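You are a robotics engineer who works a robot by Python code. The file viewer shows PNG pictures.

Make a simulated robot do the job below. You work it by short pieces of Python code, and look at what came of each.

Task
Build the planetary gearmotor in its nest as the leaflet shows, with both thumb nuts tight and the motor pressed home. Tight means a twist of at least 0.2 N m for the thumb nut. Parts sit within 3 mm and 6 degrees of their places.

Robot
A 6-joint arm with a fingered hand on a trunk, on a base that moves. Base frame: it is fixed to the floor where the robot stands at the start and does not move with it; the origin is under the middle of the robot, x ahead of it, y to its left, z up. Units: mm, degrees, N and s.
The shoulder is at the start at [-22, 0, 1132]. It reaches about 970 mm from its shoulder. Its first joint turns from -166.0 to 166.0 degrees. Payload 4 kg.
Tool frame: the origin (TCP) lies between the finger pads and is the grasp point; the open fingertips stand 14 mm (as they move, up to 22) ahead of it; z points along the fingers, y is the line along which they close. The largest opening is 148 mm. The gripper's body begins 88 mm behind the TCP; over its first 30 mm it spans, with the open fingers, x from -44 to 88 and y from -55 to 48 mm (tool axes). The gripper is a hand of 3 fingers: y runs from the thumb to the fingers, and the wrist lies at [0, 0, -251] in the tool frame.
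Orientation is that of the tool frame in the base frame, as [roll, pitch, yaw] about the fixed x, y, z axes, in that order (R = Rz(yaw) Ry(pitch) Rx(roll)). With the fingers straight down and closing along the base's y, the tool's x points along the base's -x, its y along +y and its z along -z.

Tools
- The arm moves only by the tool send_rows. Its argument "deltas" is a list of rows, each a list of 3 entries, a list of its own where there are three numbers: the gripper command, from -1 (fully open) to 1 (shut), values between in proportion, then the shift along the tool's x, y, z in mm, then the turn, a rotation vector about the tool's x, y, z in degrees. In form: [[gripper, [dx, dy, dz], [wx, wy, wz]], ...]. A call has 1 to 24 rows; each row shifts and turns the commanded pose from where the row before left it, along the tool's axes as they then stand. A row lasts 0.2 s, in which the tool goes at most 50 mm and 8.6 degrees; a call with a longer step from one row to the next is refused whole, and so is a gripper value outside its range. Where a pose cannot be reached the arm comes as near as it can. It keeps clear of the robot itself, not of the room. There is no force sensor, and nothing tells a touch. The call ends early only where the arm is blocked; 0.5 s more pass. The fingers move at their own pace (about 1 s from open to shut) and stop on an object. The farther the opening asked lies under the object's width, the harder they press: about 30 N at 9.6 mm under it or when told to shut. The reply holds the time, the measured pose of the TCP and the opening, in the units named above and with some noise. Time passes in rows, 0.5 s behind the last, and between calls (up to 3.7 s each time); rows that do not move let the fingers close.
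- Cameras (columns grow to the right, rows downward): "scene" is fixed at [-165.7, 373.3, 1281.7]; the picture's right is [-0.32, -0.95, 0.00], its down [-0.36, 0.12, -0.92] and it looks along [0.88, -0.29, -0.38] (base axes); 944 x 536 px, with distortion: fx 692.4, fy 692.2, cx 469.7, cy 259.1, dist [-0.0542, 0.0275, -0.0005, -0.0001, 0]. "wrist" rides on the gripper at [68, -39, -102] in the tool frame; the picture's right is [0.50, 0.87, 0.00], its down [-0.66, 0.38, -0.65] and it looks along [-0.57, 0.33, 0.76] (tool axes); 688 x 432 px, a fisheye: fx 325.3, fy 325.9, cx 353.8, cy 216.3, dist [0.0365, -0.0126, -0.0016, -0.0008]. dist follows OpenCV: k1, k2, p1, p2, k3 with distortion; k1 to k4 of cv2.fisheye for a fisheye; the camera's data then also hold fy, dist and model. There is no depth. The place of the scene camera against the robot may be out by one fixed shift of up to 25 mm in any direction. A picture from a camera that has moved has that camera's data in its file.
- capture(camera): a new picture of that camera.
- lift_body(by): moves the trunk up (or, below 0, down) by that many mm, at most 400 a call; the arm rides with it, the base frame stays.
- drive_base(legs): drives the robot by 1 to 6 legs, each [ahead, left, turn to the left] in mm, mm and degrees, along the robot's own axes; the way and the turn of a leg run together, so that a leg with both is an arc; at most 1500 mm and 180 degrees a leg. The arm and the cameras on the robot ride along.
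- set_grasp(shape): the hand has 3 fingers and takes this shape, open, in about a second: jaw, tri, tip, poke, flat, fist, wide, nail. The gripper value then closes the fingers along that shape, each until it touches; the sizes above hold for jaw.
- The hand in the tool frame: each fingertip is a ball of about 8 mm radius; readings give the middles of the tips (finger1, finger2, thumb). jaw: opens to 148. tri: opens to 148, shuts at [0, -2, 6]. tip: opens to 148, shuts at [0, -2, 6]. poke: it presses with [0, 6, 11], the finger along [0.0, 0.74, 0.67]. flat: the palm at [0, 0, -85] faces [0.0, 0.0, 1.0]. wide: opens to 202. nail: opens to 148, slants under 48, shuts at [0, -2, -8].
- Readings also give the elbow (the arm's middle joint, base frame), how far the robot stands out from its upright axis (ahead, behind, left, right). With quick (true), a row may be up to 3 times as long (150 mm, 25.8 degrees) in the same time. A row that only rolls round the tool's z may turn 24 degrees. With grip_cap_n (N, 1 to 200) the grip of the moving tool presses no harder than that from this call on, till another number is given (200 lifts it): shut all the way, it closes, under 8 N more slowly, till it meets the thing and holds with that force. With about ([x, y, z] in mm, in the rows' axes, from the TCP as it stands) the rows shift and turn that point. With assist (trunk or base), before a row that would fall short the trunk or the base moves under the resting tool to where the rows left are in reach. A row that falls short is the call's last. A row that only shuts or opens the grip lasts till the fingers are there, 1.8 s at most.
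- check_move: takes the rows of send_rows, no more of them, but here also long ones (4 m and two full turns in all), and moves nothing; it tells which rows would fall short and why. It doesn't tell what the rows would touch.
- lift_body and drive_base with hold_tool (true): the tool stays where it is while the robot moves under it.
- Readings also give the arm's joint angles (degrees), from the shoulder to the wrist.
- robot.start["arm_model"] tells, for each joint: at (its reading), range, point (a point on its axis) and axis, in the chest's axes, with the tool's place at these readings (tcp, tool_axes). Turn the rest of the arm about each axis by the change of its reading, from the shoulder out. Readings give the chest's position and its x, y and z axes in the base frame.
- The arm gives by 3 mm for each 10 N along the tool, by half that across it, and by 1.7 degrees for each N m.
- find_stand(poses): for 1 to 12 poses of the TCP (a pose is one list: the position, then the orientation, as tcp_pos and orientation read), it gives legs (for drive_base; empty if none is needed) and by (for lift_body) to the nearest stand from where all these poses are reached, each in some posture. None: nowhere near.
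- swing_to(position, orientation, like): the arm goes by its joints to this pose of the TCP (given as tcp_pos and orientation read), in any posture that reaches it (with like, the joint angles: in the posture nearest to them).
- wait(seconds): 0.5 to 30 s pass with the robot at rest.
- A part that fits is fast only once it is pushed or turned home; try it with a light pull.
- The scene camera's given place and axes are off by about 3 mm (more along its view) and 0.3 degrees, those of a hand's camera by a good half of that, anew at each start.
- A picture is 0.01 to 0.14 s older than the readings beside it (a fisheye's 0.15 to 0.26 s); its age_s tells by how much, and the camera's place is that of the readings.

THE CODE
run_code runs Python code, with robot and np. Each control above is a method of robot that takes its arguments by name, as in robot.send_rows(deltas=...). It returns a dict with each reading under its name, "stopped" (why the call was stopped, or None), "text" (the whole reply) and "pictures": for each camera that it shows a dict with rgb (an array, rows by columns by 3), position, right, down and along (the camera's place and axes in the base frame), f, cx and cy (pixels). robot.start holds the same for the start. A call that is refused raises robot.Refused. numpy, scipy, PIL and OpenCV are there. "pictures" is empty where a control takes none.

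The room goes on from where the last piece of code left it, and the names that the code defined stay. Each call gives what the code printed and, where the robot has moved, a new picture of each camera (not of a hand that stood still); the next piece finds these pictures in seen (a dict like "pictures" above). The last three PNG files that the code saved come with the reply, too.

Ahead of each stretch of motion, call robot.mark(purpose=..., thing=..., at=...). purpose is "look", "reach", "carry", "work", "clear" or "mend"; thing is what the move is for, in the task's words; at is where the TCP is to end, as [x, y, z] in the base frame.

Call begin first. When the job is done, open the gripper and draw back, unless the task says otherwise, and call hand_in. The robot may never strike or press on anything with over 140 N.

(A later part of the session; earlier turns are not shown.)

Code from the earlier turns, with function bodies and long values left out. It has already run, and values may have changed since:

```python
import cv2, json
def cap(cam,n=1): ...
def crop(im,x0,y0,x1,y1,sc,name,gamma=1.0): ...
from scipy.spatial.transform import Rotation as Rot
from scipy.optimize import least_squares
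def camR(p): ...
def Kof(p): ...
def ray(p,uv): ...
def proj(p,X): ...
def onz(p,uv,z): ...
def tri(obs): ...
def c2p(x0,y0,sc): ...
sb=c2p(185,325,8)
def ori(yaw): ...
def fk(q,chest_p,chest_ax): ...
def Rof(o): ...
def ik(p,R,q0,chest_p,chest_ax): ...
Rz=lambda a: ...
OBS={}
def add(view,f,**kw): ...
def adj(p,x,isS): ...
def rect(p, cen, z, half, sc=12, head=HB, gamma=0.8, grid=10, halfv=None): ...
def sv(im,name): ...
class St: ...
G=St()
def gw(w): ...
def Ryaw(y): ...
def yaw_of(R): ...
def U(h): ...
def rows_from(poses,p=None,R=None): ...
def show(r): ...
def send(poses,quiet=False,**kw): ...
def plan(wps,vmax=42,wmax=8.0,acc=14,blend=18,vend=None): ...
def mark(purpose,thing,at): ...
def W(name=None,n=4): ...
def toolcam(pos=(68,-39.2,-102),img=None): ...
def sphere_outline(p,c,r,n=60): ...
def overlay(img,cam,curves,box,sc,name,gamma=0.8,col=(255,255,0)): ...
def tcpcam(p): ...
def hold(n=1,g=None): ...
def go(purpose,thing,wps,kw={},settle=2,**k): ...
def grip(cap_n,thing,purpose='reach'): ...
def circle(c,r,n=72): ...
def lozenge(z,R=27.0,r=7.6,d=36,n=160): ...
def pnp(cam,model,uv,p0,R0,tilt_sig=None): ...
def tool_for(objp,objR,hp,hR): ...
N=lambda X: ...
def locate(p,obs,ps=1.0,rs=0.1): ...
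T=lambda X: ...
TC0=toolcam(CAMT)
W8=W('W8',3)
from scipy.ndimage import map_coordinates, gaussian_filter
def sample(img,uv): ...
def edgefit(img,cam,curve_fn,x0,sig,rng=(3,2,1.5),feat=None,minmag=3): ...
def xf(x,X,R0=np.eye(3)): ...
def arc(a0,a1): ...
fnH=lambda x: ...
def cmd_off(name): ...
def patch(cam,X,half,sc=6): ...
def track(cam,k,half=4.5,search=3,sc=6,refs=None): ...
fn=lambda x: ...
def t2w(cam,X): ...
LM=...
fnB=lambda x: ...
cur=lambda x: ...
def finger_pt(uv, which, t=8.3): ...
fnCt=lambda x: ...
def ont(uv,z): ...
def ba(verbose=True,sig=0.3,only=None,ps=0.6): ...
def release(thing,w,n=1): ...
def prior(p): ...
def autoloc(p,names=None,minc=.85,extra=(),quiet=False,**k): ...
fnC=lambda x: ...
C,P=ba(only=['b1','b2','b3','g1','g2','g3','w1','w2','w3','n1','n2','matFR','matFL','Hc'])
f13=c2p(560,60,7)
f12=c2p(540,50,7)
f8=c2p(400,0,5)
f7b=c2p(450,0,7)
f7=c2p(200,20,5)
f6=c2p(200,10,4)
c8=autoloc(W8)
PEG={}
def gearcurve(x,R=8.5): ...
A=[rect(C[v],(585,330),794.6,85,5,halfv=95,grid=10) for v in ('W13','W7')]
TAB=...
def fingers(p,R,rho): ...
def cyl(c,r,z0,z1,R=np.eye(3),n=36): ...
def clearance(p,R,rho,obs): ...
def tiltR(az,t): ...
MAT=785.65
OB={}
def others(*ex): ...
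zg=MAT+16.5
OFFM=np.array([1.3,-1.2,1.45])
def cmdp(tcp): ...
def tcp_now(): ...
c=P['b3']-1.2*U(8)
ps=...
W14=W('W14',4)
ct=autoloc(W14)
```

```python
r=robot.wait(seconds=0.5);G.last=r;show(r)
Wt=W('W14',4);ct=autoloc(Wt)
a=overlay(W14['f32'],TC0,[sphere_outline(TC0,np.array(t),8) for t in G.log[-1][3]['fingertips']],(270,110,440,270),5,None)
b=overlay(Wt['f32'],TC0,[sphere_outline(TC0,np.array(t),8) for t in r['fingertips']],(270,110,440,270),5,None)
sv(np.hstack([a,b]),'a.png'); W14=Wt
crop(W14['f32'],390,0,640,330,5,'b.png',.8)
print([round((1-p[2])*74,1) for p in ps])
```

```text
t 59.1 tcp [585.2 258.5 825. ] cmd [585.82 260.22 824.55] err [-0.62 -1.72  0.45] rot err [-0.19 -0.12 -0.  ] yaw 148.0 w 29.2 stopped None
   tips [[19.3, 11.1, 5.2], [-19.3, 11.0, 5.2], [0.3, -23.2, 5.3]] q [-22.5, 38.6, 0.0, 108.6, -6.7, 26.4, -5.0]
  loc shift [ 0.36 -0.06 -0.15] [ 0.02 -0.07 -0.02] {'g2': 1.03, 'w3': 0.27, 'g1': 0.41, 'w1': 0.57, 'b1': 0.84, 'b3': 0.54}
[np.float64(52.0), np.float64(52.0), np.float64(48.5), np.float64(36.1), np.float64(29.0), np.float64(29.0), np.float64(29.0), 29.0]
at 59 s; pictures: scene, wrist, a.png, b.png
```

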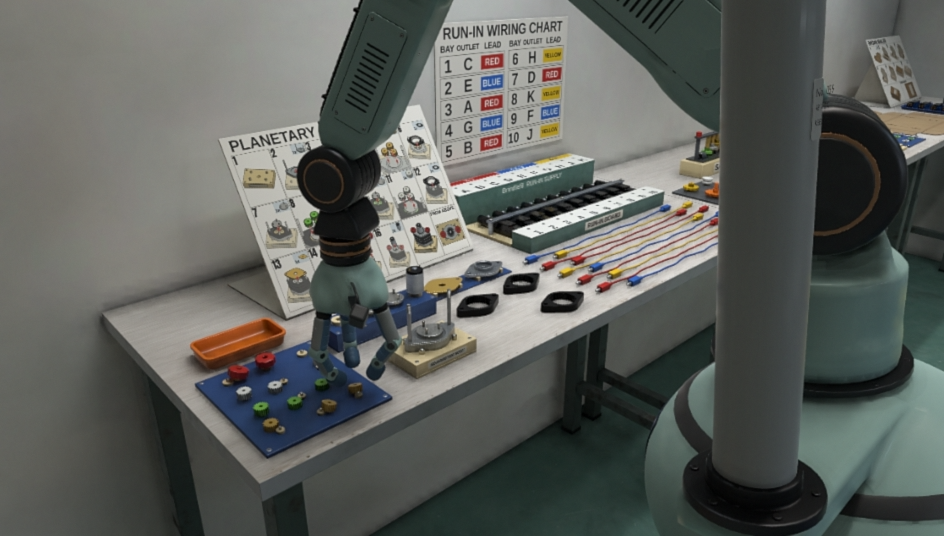

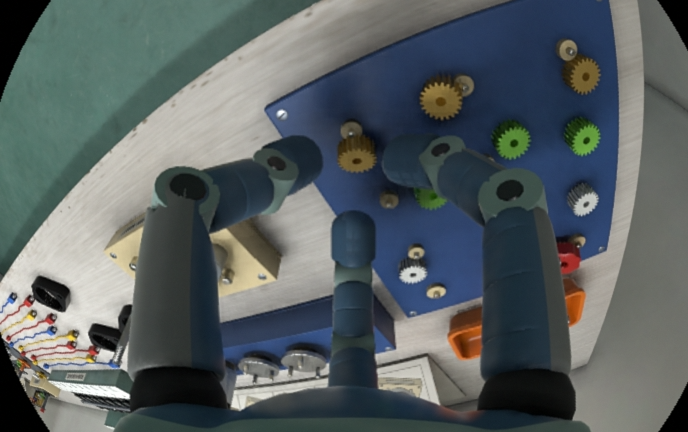

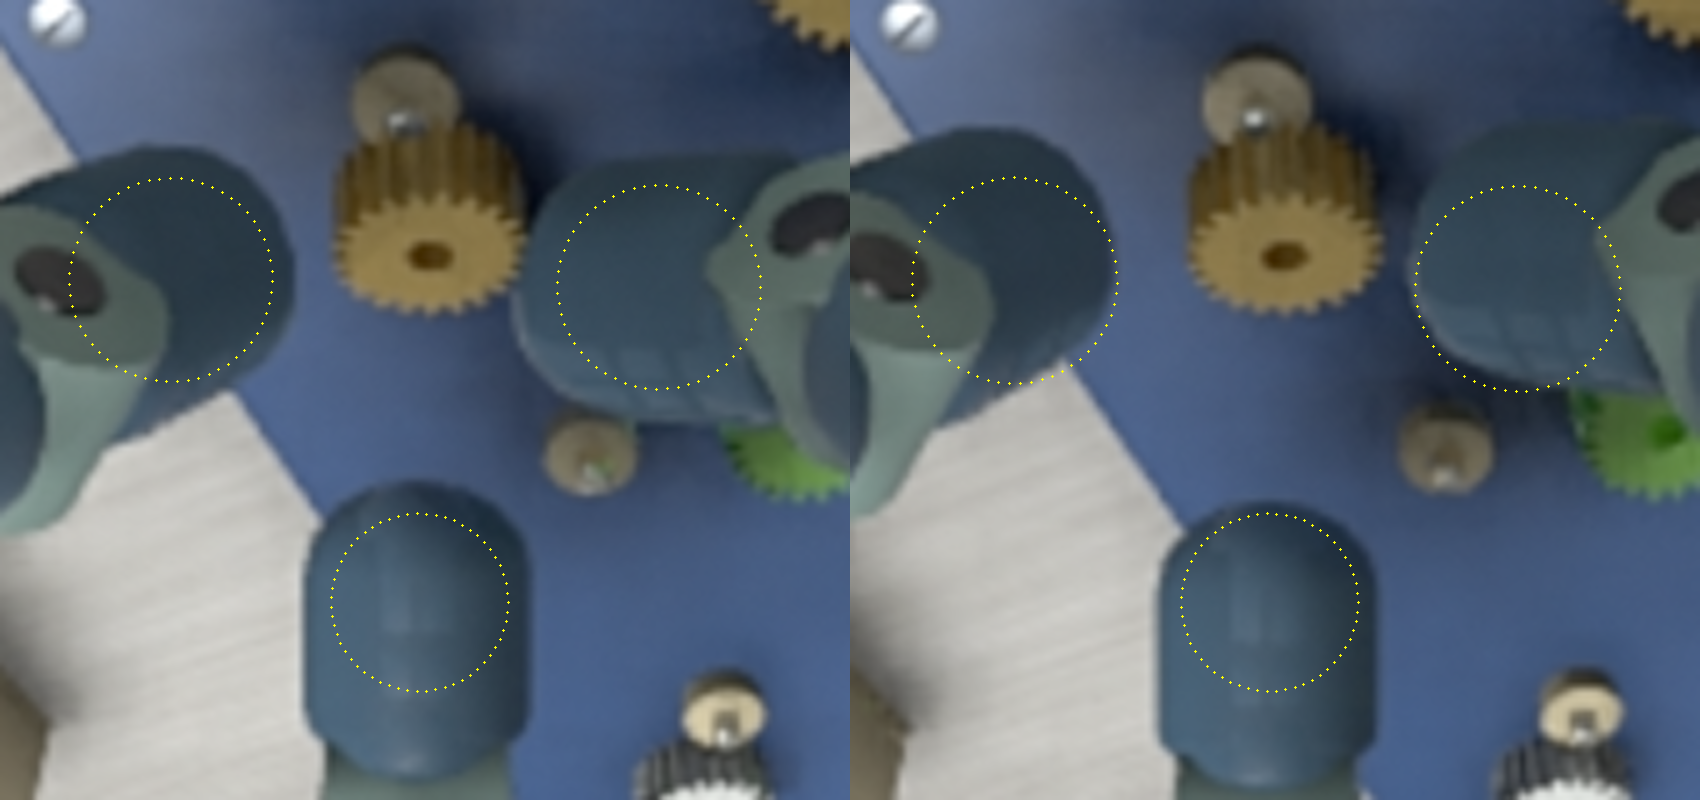

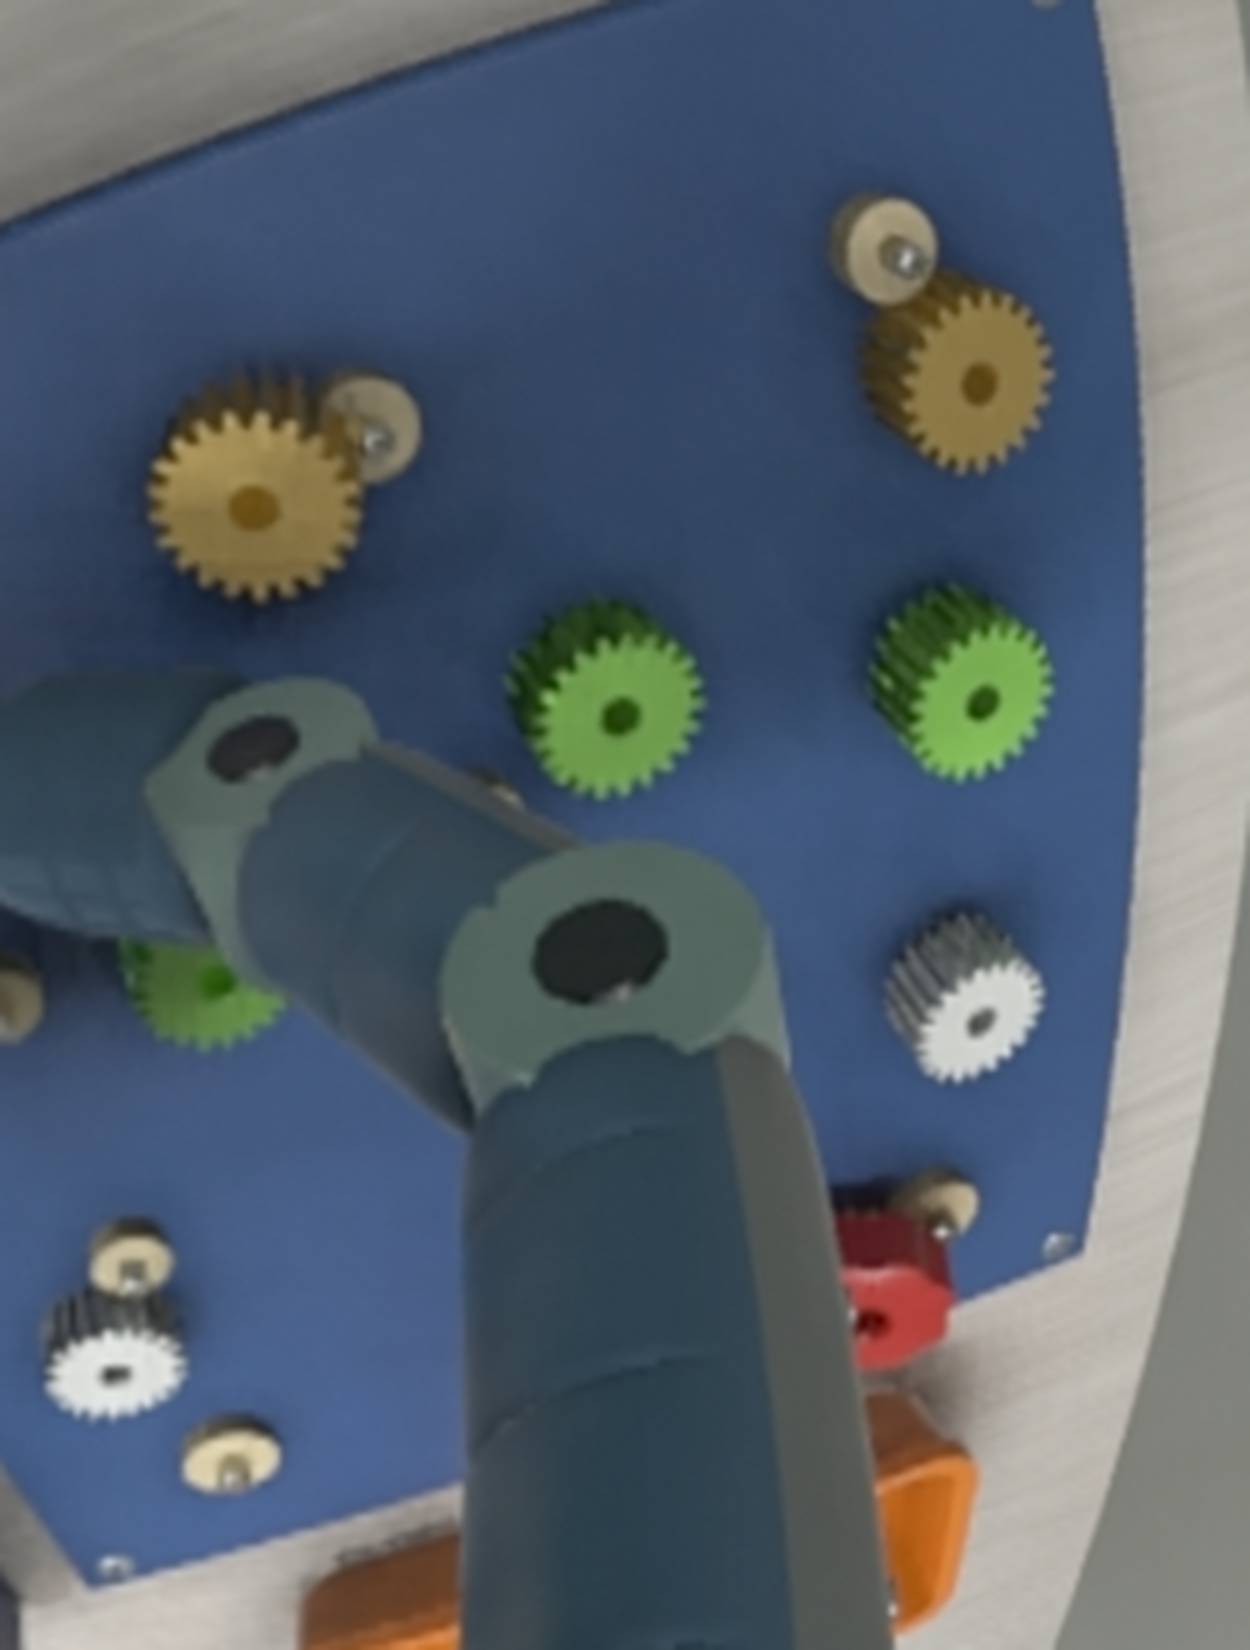

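```python
f=c2p(390,0,5); f14=c2p(240,60,7)
add('W14',f,b2=(254,508),b1=(980,384),g2=(622,716),g1=(984,703),w1=(981,1020),w3=(116,1375),matBR=(116,1566),matBL=(1057,1245),n1=(871,1325))
t=track(ct,'matFR',search=4); print(t)
OBS['matFR']['W14']=(281.8,114.1); OBS['b3']['W14']=c2p(270,110,5)(1284-850,257)
add('S',sb,matBL=(132,467),matBR=(1000,143))
C,P=ba(only=['b1','b2','b3','g1','g2','g3','w1','w2','w3','n1','matFR','matBL','matBR','Hc'])
c=P['b3']-1.3*U(8); c[2]=MAT+17.0
for dd,L in [(355,7),(0,8),(350,8)]:
    e=c+L*U(dd); g=P['b3']-3*U(8)+L*U(dd); g[2]=c[2]
    print(dd,L,clearance(e,Ryaw(148),17,others('b3')),clearance(e,Ryaw(148),23,others('b3')),np.hypot(*(g-PEG['pb3'])[:2]))
    for y in (140,148,156):
        h=g-6.5*U(y-90); print('    ',y,clearance(h,Ryaw(y),23,others('b3')),clearance(h,Ryaw(y),[18.5,18.5,9],others('b3')))
```

```text
(array([282.89, 112.96]), 0.8071231245994568, 'W12', array([-0.63,  0.3 ]))
S [17.91 -0.32 -2.8  -0.13 -0.1   0.02] W [ 0.26  0.21  0.22 -0.12  0.08 -0.12] cost 103.8052313009797
W0 [ 0.64  0.42 -1.01] [-0.03 -0.    0.02] tcp-cmd 
W1 [-3.73  0.51  1.19] [-0.12 -0.35 -0.  ] tcp-cmd 
W2 [ 0.44 -0.5   0.22] [ 0.01 -0.08  0.04] tcp-cmd [ 1.47 -0.04  1.5 ]
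W3 [ 0.59  0.06 -0.63] [ 0.   -0.02 -0.  ] tcp-cmd [ 0.61 -0.45  1.85]
W5 [-1.25 -0.5   0.72] [0.02 0.01 0.06] tcp-cmd [ 1.12 -1.44  1.61]
W6 [-0.28  0.99 -0.41] [-0.09 -0.02 -0.01] tcp-cmd [ 0.85 -0.78  1.59]
W7 [ 0.56  0.03 -0.19] [-0.03  0.04  0.01] tcp-cmd [ 0.98 -0.98  1.28]
W10 [ 0.09 -0.19  1.49] [ 0.06  0.05 -0.01] tcp-cmd [ 0.75 -1.33  1.69]
W11 [ 0.74 -0.5  -0.32] [-0.04 -0.12 -0.02] tcp-cmd [ 1.4  -1.23  1.46]
W12 [-0.9   0.5  -0.08] [ 0.06  0.07 -0.07] tcp-cmd [ 1.74 -1.33  1.06]
W13 [-0.84  0.08 -0.44] [-0.01  0.08 -0.07] tcp-cmd [ 1.6  -1.05  1.1 ]
W14 [ 0.35 -0.15  0.04] [-0.   -0.01  0.04] tcp-cmd [ 1.78 -1.2   0.77]
w3 [675.41 294.71 794.73] {'S': 0.2, 'W0': 0.2, 'W1': 0.1, 'W2': 0.2, 'W7': 0.2, 'W11': 0.1, 'W14': 0.3}
matFR [567.47 225.59 785.76] {'W2': 0.0, 'S': 0.5, 'W0': 0.4, 'W5': 0.1, 'W6': 0.2, 'W12': 0.1, 'W13': 0.0, 'W14': 0.1}
g3 [611.13 299.49 794.52] {'W2': 0.2, 'S': 0.1, 'W0': 0.3, 'W5': 0.2, 'W6': 0.3, 'W7': 0.2, 'W10': 0.1, 'W12': 0.2, 'W13': 0.2}
b3 [588.09 259.84 796.94] {'W2': 0.1, 'S': 0.6, 'W3': 0.7, 'W5': 0.2, 'W6': 0.3, 'W10': 0.2, 'W12': 0.3, 'W13': 0.2, 'W14': 0.3}
b2 [558.65 296.61 796.73] {'W2': 0.1, 'S': 0.4, 'W5': 0.2, 'W6': 0.2, 'W12': 0.2, 'W13': 0.1, 'W14': 0.1}
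g2 [579.06 337.09 794.63] {'W2': 0.3, 'S': 0.0, 'W5': 0.2, 'W6': 0.1, 'W7': 0.2, 'W10': 0.2, 'W12': 0.2, 'W13': 0.2, 'W14': 0.0}
g1 [572.78 377.42 798.72] {'W2': 0.4, 'S': 0.0, 'W5': 0.1, 'W6': 0.6, 'W7': 0.1, 'W10': 0.2, 'W12': 0.2, 'W14': 0.2}
b1 [540.91 368.26 794.95] {'W2': 0.4, 'S': 0.1, 'W7': 0.1, 'W14': 0.0}
w2 [622.65 357.66 794.69] {'W2': 0.1, 'S': 0.1, 'W6': 0.5, 'W7': 0.1, 'W10': 0.1, 'W12': 0.1, 'W13': 0.0}
n1 [665.7  400.83 802.16] {'W2': 0.4, 'S': 0.4, 'W14': 0.2}
w1 [614.74 396.29 798.72] {'S': 0.3, 'W5': 0.5, 'W6': 0.5, 'W7': 0.2, 'W10': 0.3, 'W12': 0.4, 'W11': 0.3, 'W13': 0.3, 'W14': 0.3}
Hc [657.83 140.7  813.75] {'W6': 0.0, 'S': 0.1}
matBR [734.72 301.59 786.89] {'W14': 0.2, 'S': 0.3}
matBL [670.99 450.39 785.54] {'W14': 0.0, 'S': 0.0}
355 7 (np.float64(3.7), 'pb3') (np.float64(5.0), 'pg3') 16.14587744547039
     140 (np.float64(6.0), 'b2') (np.float64(0.9), 'pb3')
     148 (np.float64(4.8), 'pb3') (np.float64(1.6), 'pb3')
     156 (np.float64(2.8), 'pb3') (np.float64(-0.1), 'pb3')
0 8 (np.float64(3.7), 'pb3') (np.float64(4.5), 'pg3') 17.226842856067577
     140 (np.float64(6.4), 'b2') (np.float64(0.8), 'pb3')
     148 (np.float64(5.4), 'pb3') (np.float64(2.3), 'pb3')
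     156 (np.float64(3.3), 'pb3') (np.float64(0.4), 'pb3')
350 8 (np.float64(4.7), 'pb3') (np.float64(5.8), 'pg3') 17.005676410424826
     140 (np.float64(6.3), 'pb3') (np.float64(1.7), 'pb3')
     148 (np.float64(4.2), 'pb3') (np.float64(1.2), 'pb3')
     156 (np.float64(2.1), 'pb3') (np.float64(-0.6), 'pb3')
at 59 s; pictures: none, as the robot has not moved
```

```python
OFFM=np.array([1.7,-1.2,0.9])
r=go('reach','brown planet',[dict(p=cmdp(c),v=14)],settle=0)
e=c+8*U(0); g=P['b3']-3*U(8)+8*U(0); g[2]=c[2]; h=g-6.5*U(58)
mark('work','brown planet',e)
ps=hold(1,gw(19))+[(cmdp(c+(e-c)*t),G.R,gw(19)) for t in (.3,.7,1)]
r=send(ps)
Wt=W(None,2); crop(Wt['f32'],270,100,440,270,5,'b.png',.8)
mark('reach','brown planet',h)
r=send(hold(1,gw(30))+[(cmdp(e+(h-e)*t),G.R,gw(30)) for t in (.5,1,1,1)])
Wt=W(None,3); ct=autoloc(Wt,[k for k in LM if k!='b3']); print('tcp',t2w(ct,[0,0,0]))
crop(Wt['f32'],270,100,440,270,7,'a.png',.8)
```

```text
t 60.0 tcp [585.4 258.5 802.7] cmd [585.1  260.86 801.75] err [ 0.3  -2.36  0.95] rot err [-0.24 -0.2   0.1 ] yaw 148.0 w 29.2 stopped None
   tips [[19.3, 11.1, 5.2], [-19.3, 11.0, 5.2], [0.3, -23.2, 5.3]] q [-22.4, 41.5, 0.0, 108.0, -7.2, 24.2, -4.4]
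t 61.3 tcp [593.3 258.9 803.1] cmd [593.1  260.86 801.75] err [ 0.2  -1.96  1.35] rot err [-0.19 -0.12 -0.1 ] yaw 148.0 w 18.8 stopped None
   tips [[15.1, 8.9, 6.7], [-14.6, 9.0, 5.8], [0.3, -17.2, 6.7]] q [-21.8, 41.8, 0.0, 106.9, -6.8, 24.9, -5.5]
t 62.7 tcp [587.4 252.4 802.4] cmd [587.98 255.11 801.75] err [-0.58 -2.71  0.65] rot err [-0.28 -0.06 -0.  ] yaw 148.0 w 29.9 stopped None
   tips [[20.2, 11.6, 5.7], [-20.1, 12.2, 5.8], [-0.3, -22.9, 5.7]] q [-21.8, 41.2, 0.0, 108.5, -7.1, 23.8, -5.1]
  loc shift [-0.34 -0.05  0.18] [-0.01  0.08 -0.03] {'matFR': 0.18, 'g3': 1.44, 'g2': 0.24, 'w3': 0.16, 'g1': 0.22, 'w1': 0.27, 'b1': 0.16, 'b2': 0.24}
tcp [589.71 253.79 803.12]
at 63 s; pictures: scene, wrist, b.png, a.png
```

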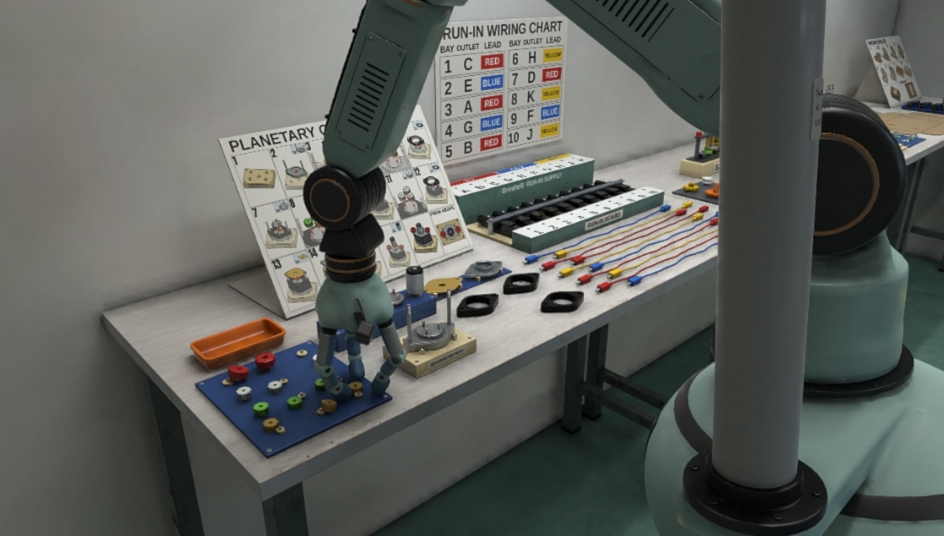

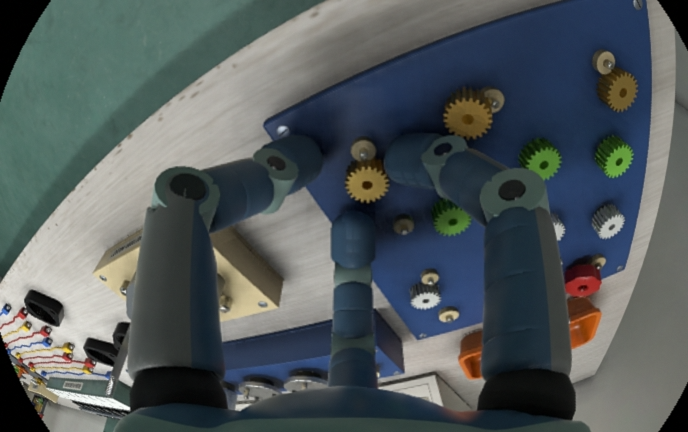

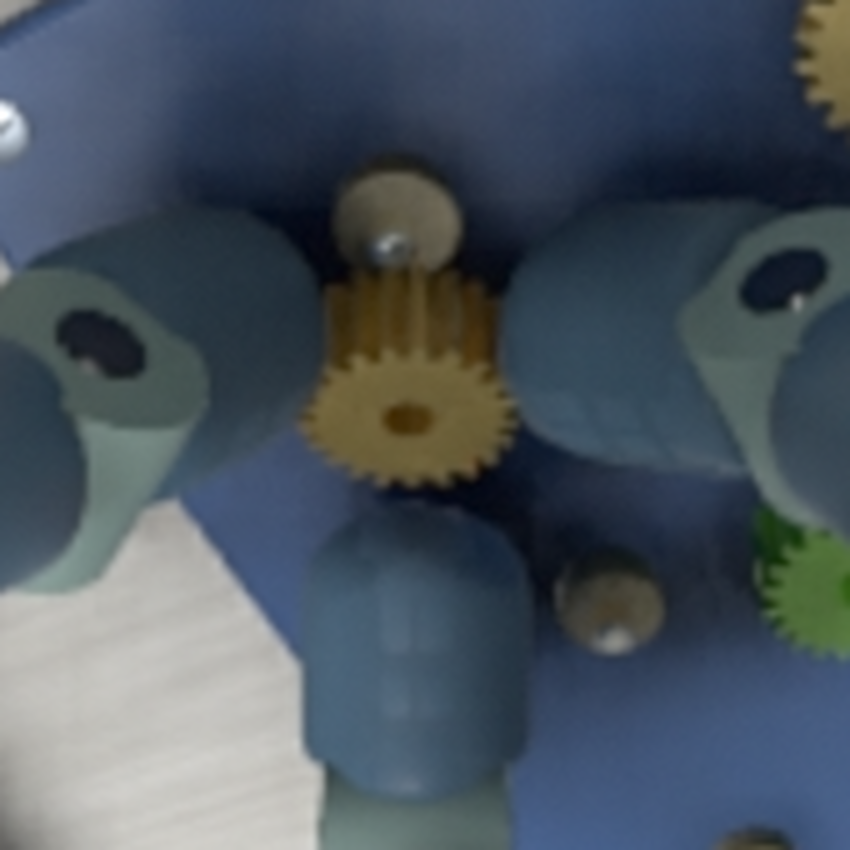

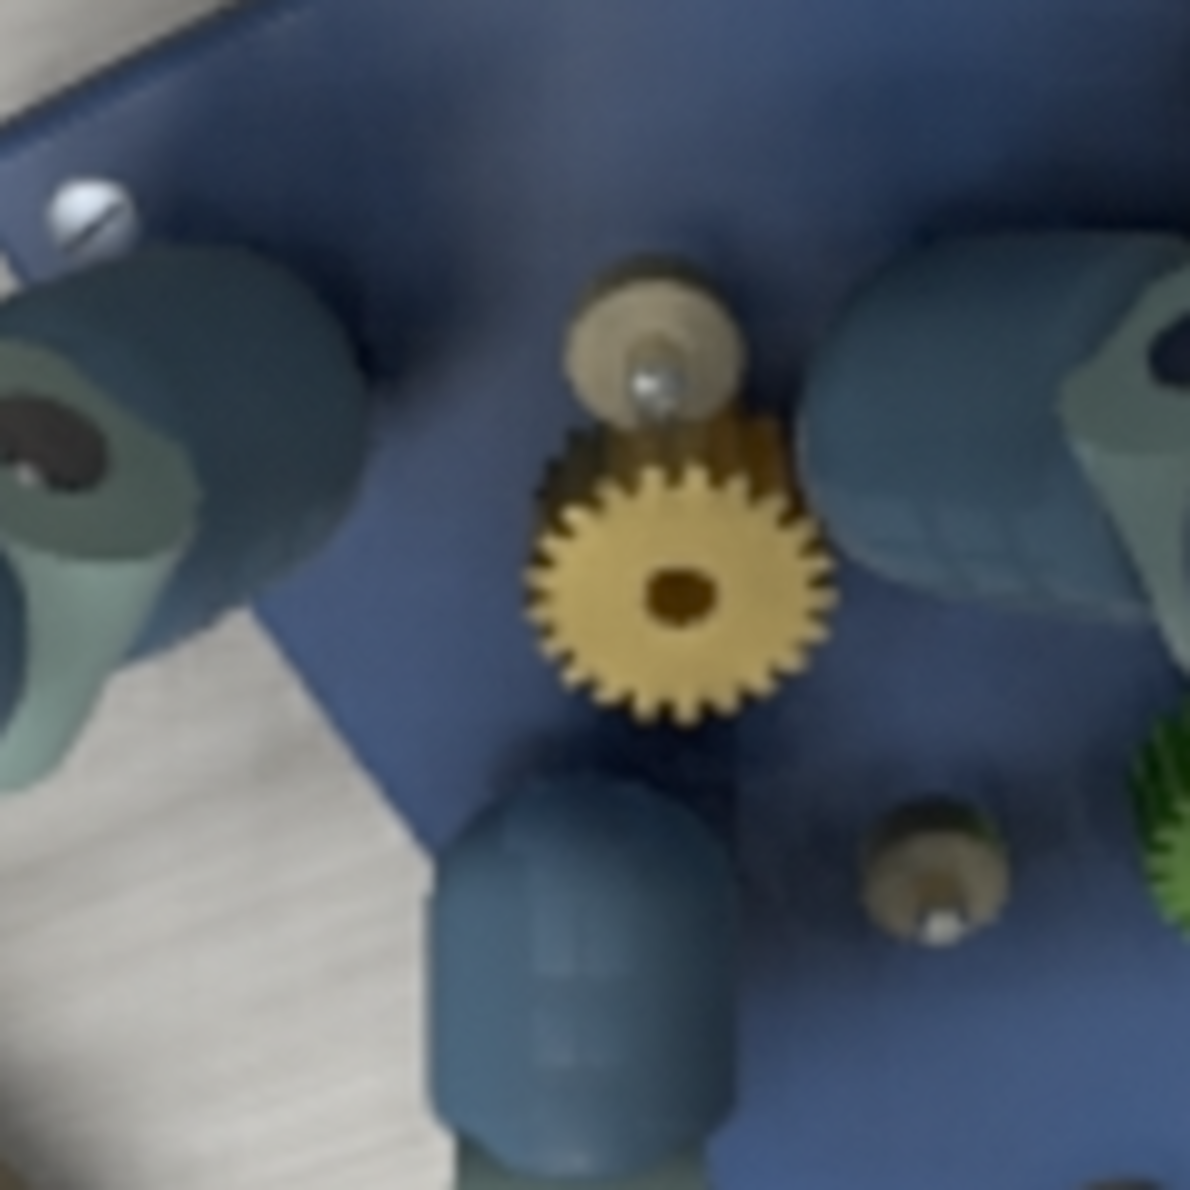

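```python
NT=21
def gear_outline(rt=9.2,rr=7.45,nt=NT):
    pts=[];pitch=360/nt
    prof=[(-.5,rr),(-.3,rr),(-.24,8.3),(-.11,rt),(.11,rt),(.24,8.3),(.3,rr)]
    for i in range(nt):
        for a,r_ in prof: pts.append(r_*U((i+a)*pitch))
    return np.array(pts)
GO=gear_outline()
_g=np.arange(-11,11.01,.25); _X,_Y=np.meshgrid(_g,_g)
def _mask():
    sc=40;n=int(24*sc);m=np.zeros((n,n),np.float32)
    cv2.fillPoly(m,[np.round((GO[:,:2]+12)*sc).astype(np.int32)],1.0); cv2.circle(m,(12*sc,12*sc),int(2.2*sc),0,-1)
    m=cv2.GaussianBlur(m,(0,0),0.28*sc)
    return map_coordinates(m,[(_Y+12)*sc,(_X+12)*sc],order=1)
_M=_mask(); _Rr=np.hypot(_X,_Y); _sel=((_Rr>6.6)&(_Rr<10))|(_Rr<3.4)
GP=np.stack([_X[_sel],_Y[_sel],0*_X[_sel]],1); GM=_M[_sel]; GA=np.degrees(np.arctan2(GP[:,1],GP[:,0])); GRr=_Rr[_sel]
def gearfit(img,cam,p0,sig=(2,2,1,3,3),flip=False,hide=None,verbose=True):
    """returns top-face centre and tilt; hide: list of (angle,halfwidth) sectors to leave out"""
    face=np.median(sample(img,proj(cam,np.array(p0)+circle((0,0,0),4.6,24))),0)
    F=np.clip(1-np.linalg.norm((img-face)/np.maximum(face,40),axis=2)/0.75,0,1)[...,None].astype(np.float32)
    def pts(x): return GP@(Rot.from_rotvec(np.radians([x[3],x[4],0])).as_matrix()@Rz(x[5])).T+x[:3]
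    def wts(x):
        w=np.ones(len(GP))
        for a,hw in (hide or []): w[(np.abs((GA+x[5]-a+180)%360-180)<hw)&(GRr>5)]=0
        return w
    p0=np.array(p0,float); best=None
    # coarse search
    for dx in np.arange(-2.4,2.41,.4):
        for dy in np.arange(-2.4,2.41,.4):
            x=np.r_[p0+[dx,dy,0],0,0,0]; c=np.sum((sample(F,proj(cam,pts(x)[::3]))[:,0]-GM[::3])**2*np.where(GRr[::3]<5,4,wts(x)[::3]))
            if best is None or c<best[0]: best=(c,x)
    x0=best[1]; cs=[]
    for ph in np.arange(0,360/NT,1.5):
        x=x0.copy();x[5]=ph; cs.append((np.sum((sample(F,proj(cam,pts(x)))[:,0]-GM)**2*wts(x)),ph))
    x0[5]=min(cs)[1]; w=wts(x0)
    f=lambda x:np.r_[(sample(F,proj(cam,pts(x)))[:,0]-GM)*w/.9,(x[:3]-p0)/np.array(sig[:3]),x[3:5]/np.array(sig[3:5])]
    s=least_squares(f,x0,diff_step=None,x_scale=[1,1,1,5,5,5],method='lm'); x=s.x
    if verbose: print('  gear',x,'rms',round(float(np.sqrt(np.mean(s.fun[:-5][w>0]**2))),3))
    return x
def gcurve(x,dz=0): return (np.vstack([GO,circle((0,0,0),2.2,20)])+[0,0,dz])@(Rot.from_rotvec(np.radians([x[3],x[4],0])).as_matrix()@Rz(x[5])).T+x[:3]
zt=t2w(ct,[0,0,0])[2]-794.8
xg=gearfit(Wt['f32'],TC0,ont(c2p(270,100,7)(681,596),zt),sig=(2,2,5,5,5),hide=[(30,15)])
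print(zt, t2w(ct,xg[:3]))
overlay(Wt['f32'],TC0,[gcurve(xg)],(330,150,400,220),14,'a.png')
```

```text
gear [2.78 4.63 8.89 0.1  0.53 8.86] rms 0.162
8.318483769492445 [589.81 259.16 794.21]
at 63 s; pictures: a.png
```

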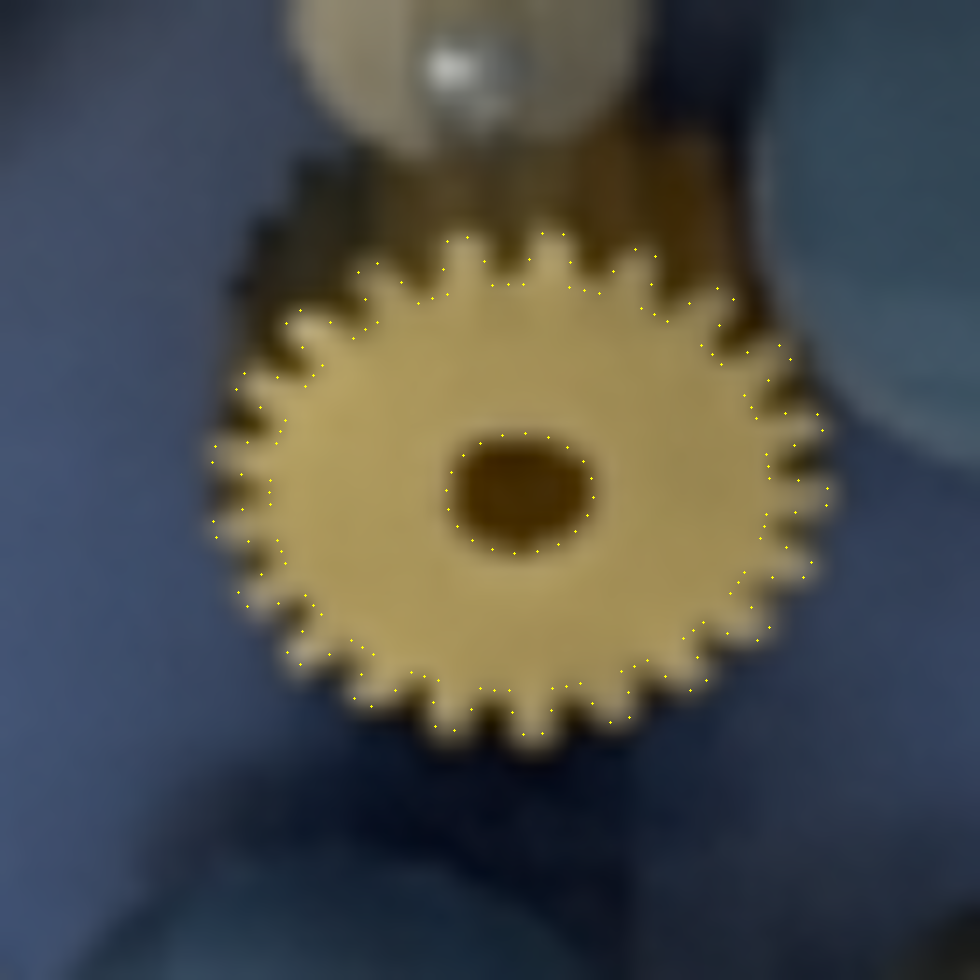

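```python
gt=ont(proj(TC0,xg[:3])[0],zt); print(gt)
d=G.R@np.array([gt[0]-0,gt[1]-6.5,0.6])
print(clearance(t2w(ct,[0,0,0])+d,G.R,23,others('b3')),clearance(t2w(ct,[0,0,0])+d,G.R,[18.5,18.5,9.5],others('b3')))
r=go('reach','brown planet',[dict(p=G.p+d,v=3)],settle=1)
r=grip(12,'brown planet')
Wt=W(None,3)
xg=gearfit(Wt['f32'],TC0,[0,6,7.5],sig=(2,2,2,8,8),hide=[(5,25),(175,25),(270,25)])
overlay(Wt['f32'],TC0,[gcurve(xg)],(290,120,430,260),8,'a.png')
```

```text
[3.12 4.41 8.32]
(np.float64(3.8), 'b2') (np.float64(1.6), 'pb3')
t 63.4 tcp [582.9 253.7 802. ] cmd [584.22 254.98 801.15] err [-1.32 -1.28  0.85] rot err [-0.28 -0.06 -0.  ] yaw 148.0 w 29.9 stopped None
   tips [[20.2, 11.6, 5.7], [-20.1, 12.2, 5.8], [-0.3, -22.9, 5.7]] q [-22.2, 41.1, 0.0, 108.9, -7.4, 23.5, -4.6]
t 65.3 tcp [583.3 253.5 804.3] cmd [584.22 254.98 801.15] err [-0.92 -1.48  3.15] rot err [-0.11 -0.17 -0.  ] yaw 148.0 w 7.9 stopped None
   tips [[12.6, 6.8, 5.4], [-11.6, 3.9, 3.8], [-0.2, -1.1, 2.4]] q [-22.1, 40.9, 0.0, 109.0, -7.3, 23.5, -4.6]
  gear [-0.54  4.72  8.18 -0.3  -0.47 14.06] rms 0.529
at 65 s; pictures: scene, wrist, a.png
```

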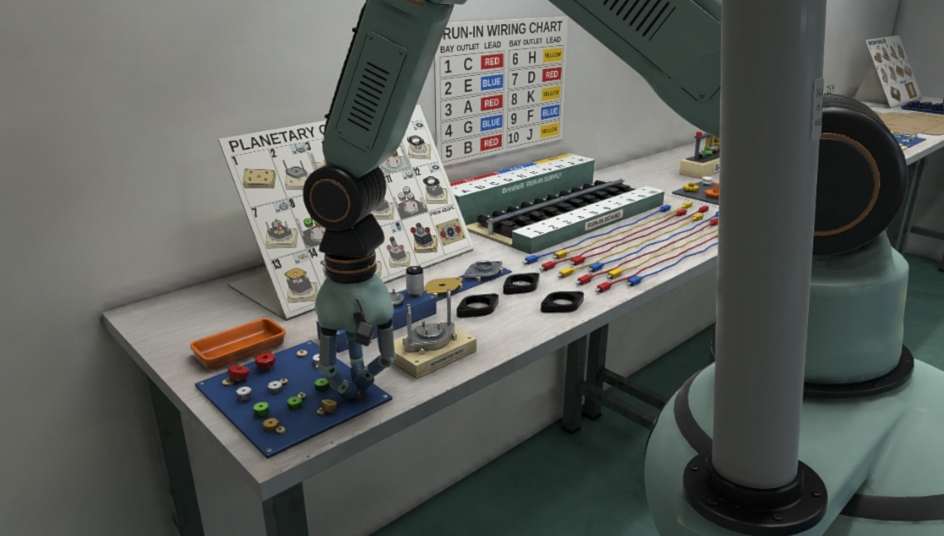

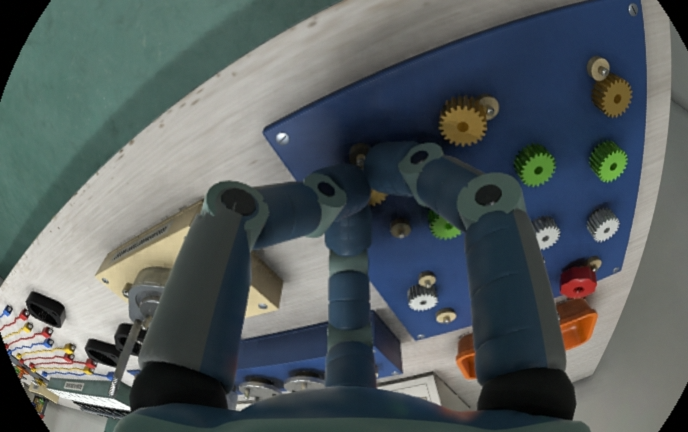

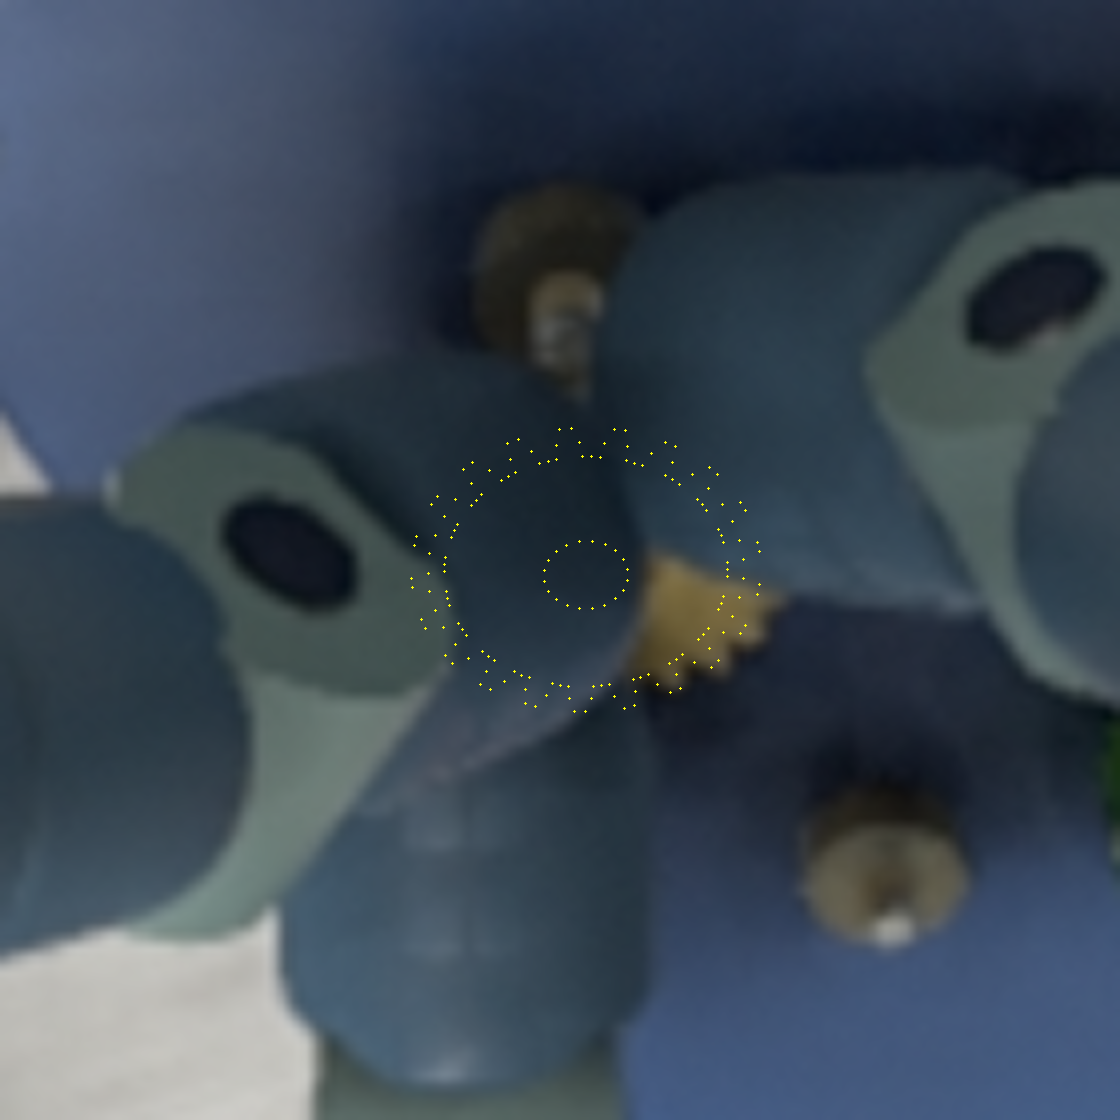

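```python
import inspect
print(G.p,yaw_of(G.R),G.g)
print(G.last['text'])
```

```text
[584.22 254.98 801.15] 148.0 1.0
time: 65.3
tcp_pos: [583.3, 253.5, 804.3]
orientation: [180.0, 0.2, 148.0]
width: 7.9
shape: jaw
fingertips: [[12.6, 6.8, 5.4], [-11.6, 3.9, 3.8], [-0.2, -1.1, 2.4]]
joint angles: [-22.1, 40.9, 0.0, 109.0, -7.3, 23.5, -4.6]
elbow: [474.9, 117.9, 1356.2]
joints allow a turn about the tool's z of: [180.0, -160.0]
trunk travel left (down, up): [-281.0, 36.0]
robot x, y, heading: [280.0, -85.6, 24.7]
stands out: [474.0, 273.0, 348.0, 260.0]
chest position: [234.4, -106.0, 1135.5]
chest axes: [[0.9009, 0.4156, -0.1254], [-0.4189, 0.908, -0.0001], [0.1138, 0.0526, 0.9921]]
at 65 s; pictures: none, as the robot has not moved
```

```python
p=W('mend0',4); sv(p['rgb'],'w.png')
crop(p['f32'],250,130,470,330,4,'wz.png',0.8)
s=cap('scene',4); sv(s['rgb'],'s.png')
print(P.keys()); print(LM)
```

```text
dict_keys(['nh', 'nsFL', 'nsFR', 'nsBL', 'nsBR', 'nbFR', 'nbFL', 'pFL', 'pFR', 'pBL', 'pBR', 'bsFR', 'bsFL', 'hc', 'hsL', 'hsR', 'htL', 'htR', 'rAL', 'rBL', 'rBR', 'rCL', 'rCR', 'gc', 'gR', 'gL', 'mL', 'mR', 'w3', 'bush', 'n2', 'matFR', 'g3', 'b3', 'b2', 'g2', 'g1', 'b1', 'w2', 'n1', 'w1', 'Hc', 'HsL', 'HtR', 'HtL', 'c1a', 'c1b', 'c1c', 'c2a', 'c2b', 'c2c', 'c3a', 'c3b', 'c3c', 'matFL', 'matBR', 'matBL'])
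['nsFR', 'nsBR', 'nsFL', 'nsBL', 'bsFL', 'bsFR', 'gc', 'gL', 'matFR', 'matFL', 'g3', 'g2', 'w2', 'w3', 'g1', 'w1', 'b1', 'b2', 'b3']
at 65 s; pictures: w.png, wz.png, s.png
```

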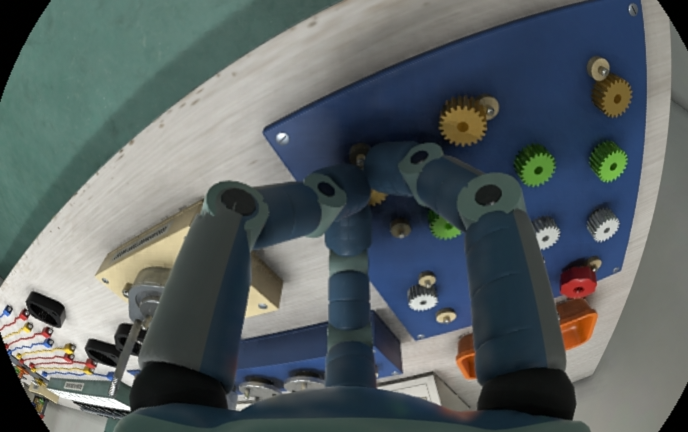

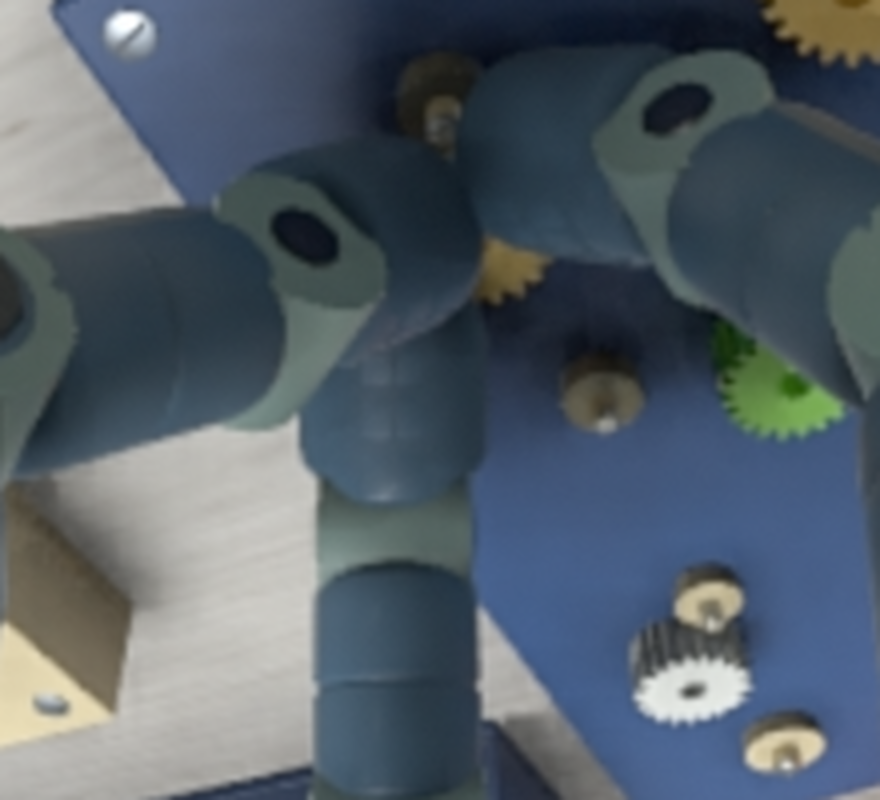

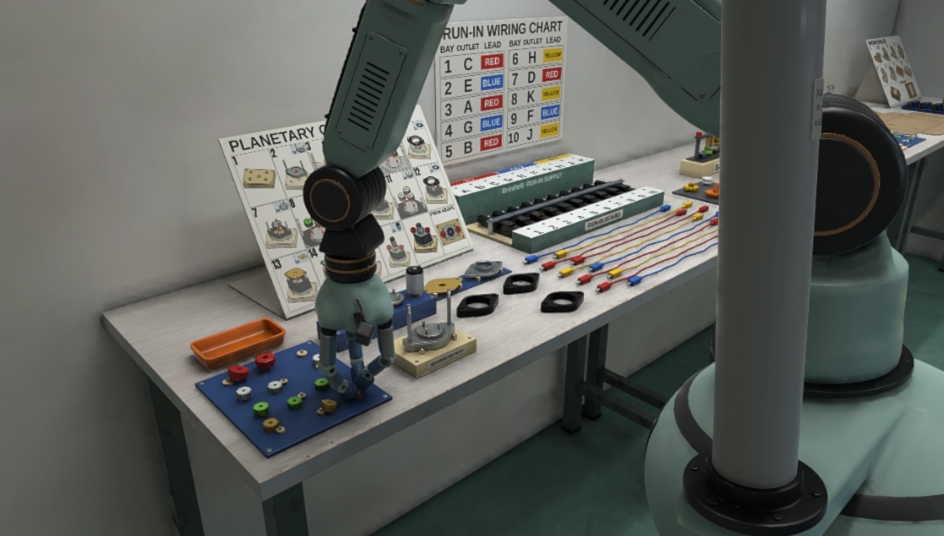

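```python
p1=G.p+[0,0,3]
mark('mend','brown planet',p1)
send([(G.p+[0,0,1.5],G.R,gw(22)),(p1,G.R,gw(34)),(p1,G.R,gw(38)),(p1,G.R,gw(38)),(p1,G.R,gw(38))],grip_cap_n=200)
p=W('mend1',4); sv(p['rgb'],'w.png')
crop(p['f32'],250,110,470,310,4,'wz.png',0.8)
```

```text
t 66.9 tcp [583.7 253.3 805.3] cmd [584.22 254.98 804.15] err [-0.52 -1.68  1.15] rot err [-0.05 -0.08  0.2 ] yaw 148.0 w 38.7 stopped None
   tips [[23.0, 14.2, 5.8], [-23.6, 14.1, 6.0], [0.4, -27.8, 6.6]] q [-22.1, 40.7, 0.0, 109.1, -7.3, 23.7, -4.6]
at 67 s; pictures: scene, wrist, w.png, wz.png
```

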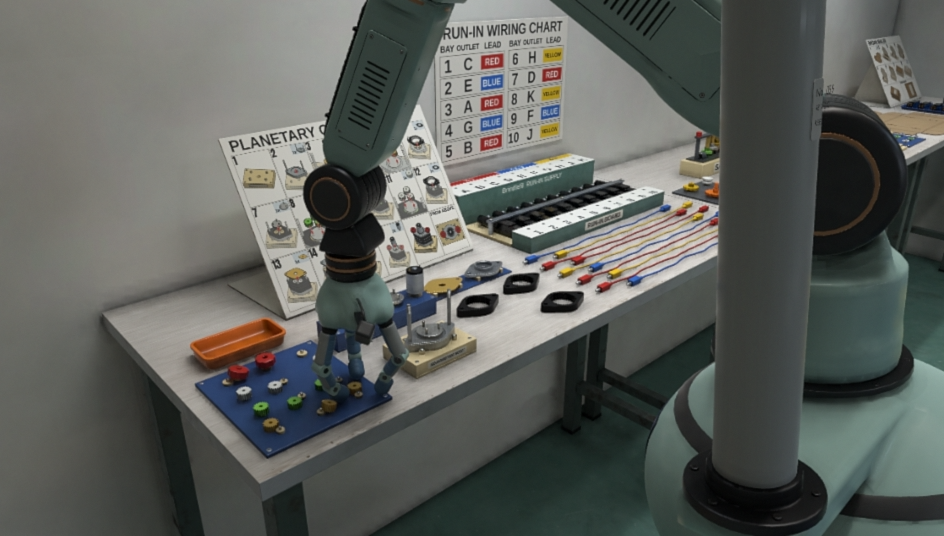

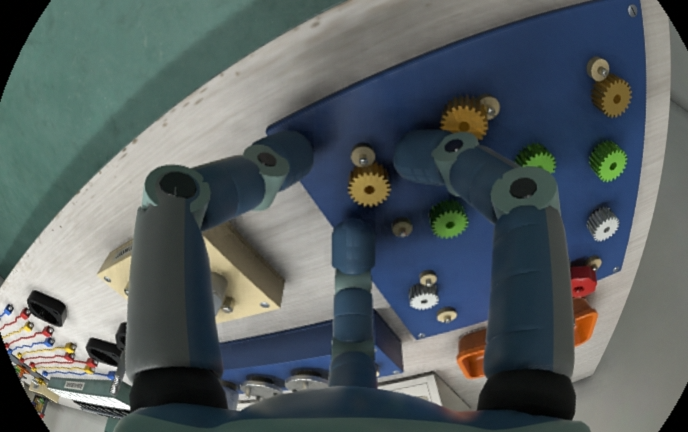

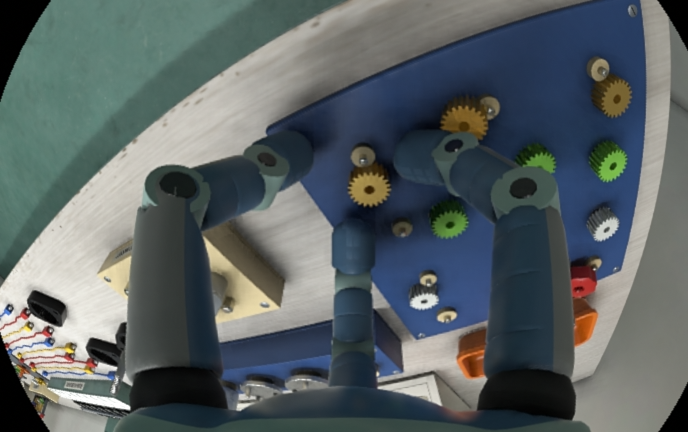

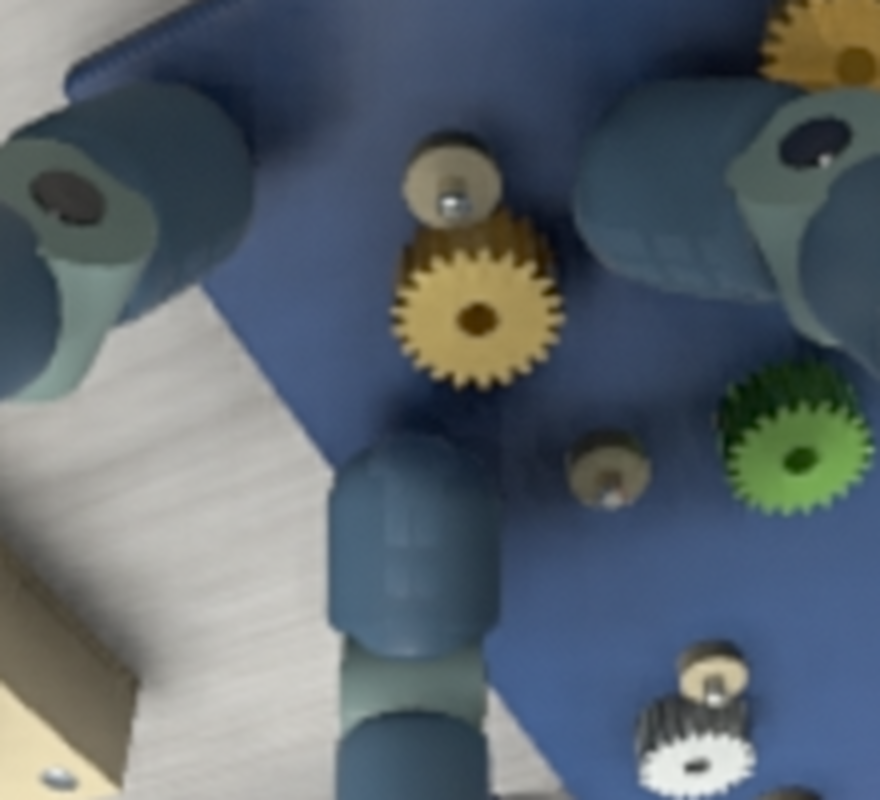

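```python
if 'b3' in LM: LM.remove('b3')
q=autoloc(p)
g0=onz(q,np.array([[369.3,189.7]]),794.8)
print(g0)
x=gearfit(p['f32'],q,np.array(g0).ravel(),sig=(2,2,.3,1,1))
T=t2w(q,[0,0,0]); print('tcp true',T,'off',T-G.p, 'planet in tool',G.R.T@(x[:3]-T))
print('mat z at there', MAT, PEG)
print(OB.keys())
```

```text
loc shift [-0.94  0.73 -0.3 ] [-0.03 -0.03  0.07] {'g3': 0.75, 'w3': 0.29, 'g1': 0.23, 'w1': 0.28, 'b1': 0.13}
[589.37 260.84 794.8 ]
  gear [589.53 260.66 794.47   0.09   0.48   3.47] rms 0.161
tcp true [585.56 254.32 805.2 ] off [ 1.33 -0.66  1.05] planet in tool [-0.01  7.48 10.74]
mat z at there 785.65 {'pb3': array([576.  , 257.49, 792.9 ]), 'pg3': array([617.93, 276.42, 792.96]), 'pg2': array([595.53, 326.54, 792.9 ]), 'pw2': array([637.23, 345.5 , 792.76]), 'pw3': array([660.03, 295.33, 793.28]), 'pb1': array([531.22, 357.87, 792.67]), 'pb2': array([553.59, 307.99, 792.99])}
dict_keys(['b1', 'g1', 'g2', 'g3', 'w1', 'w2', 'w3', 'b3', 'b2', 'pb3', 'pg3', 'pg2', 'pw2', 'pw3', 'pb1', 'pb2', 'n1', 'n2', 'studL', 'studR'])
at 67 s; pictures: none, as the robot has not moved
```

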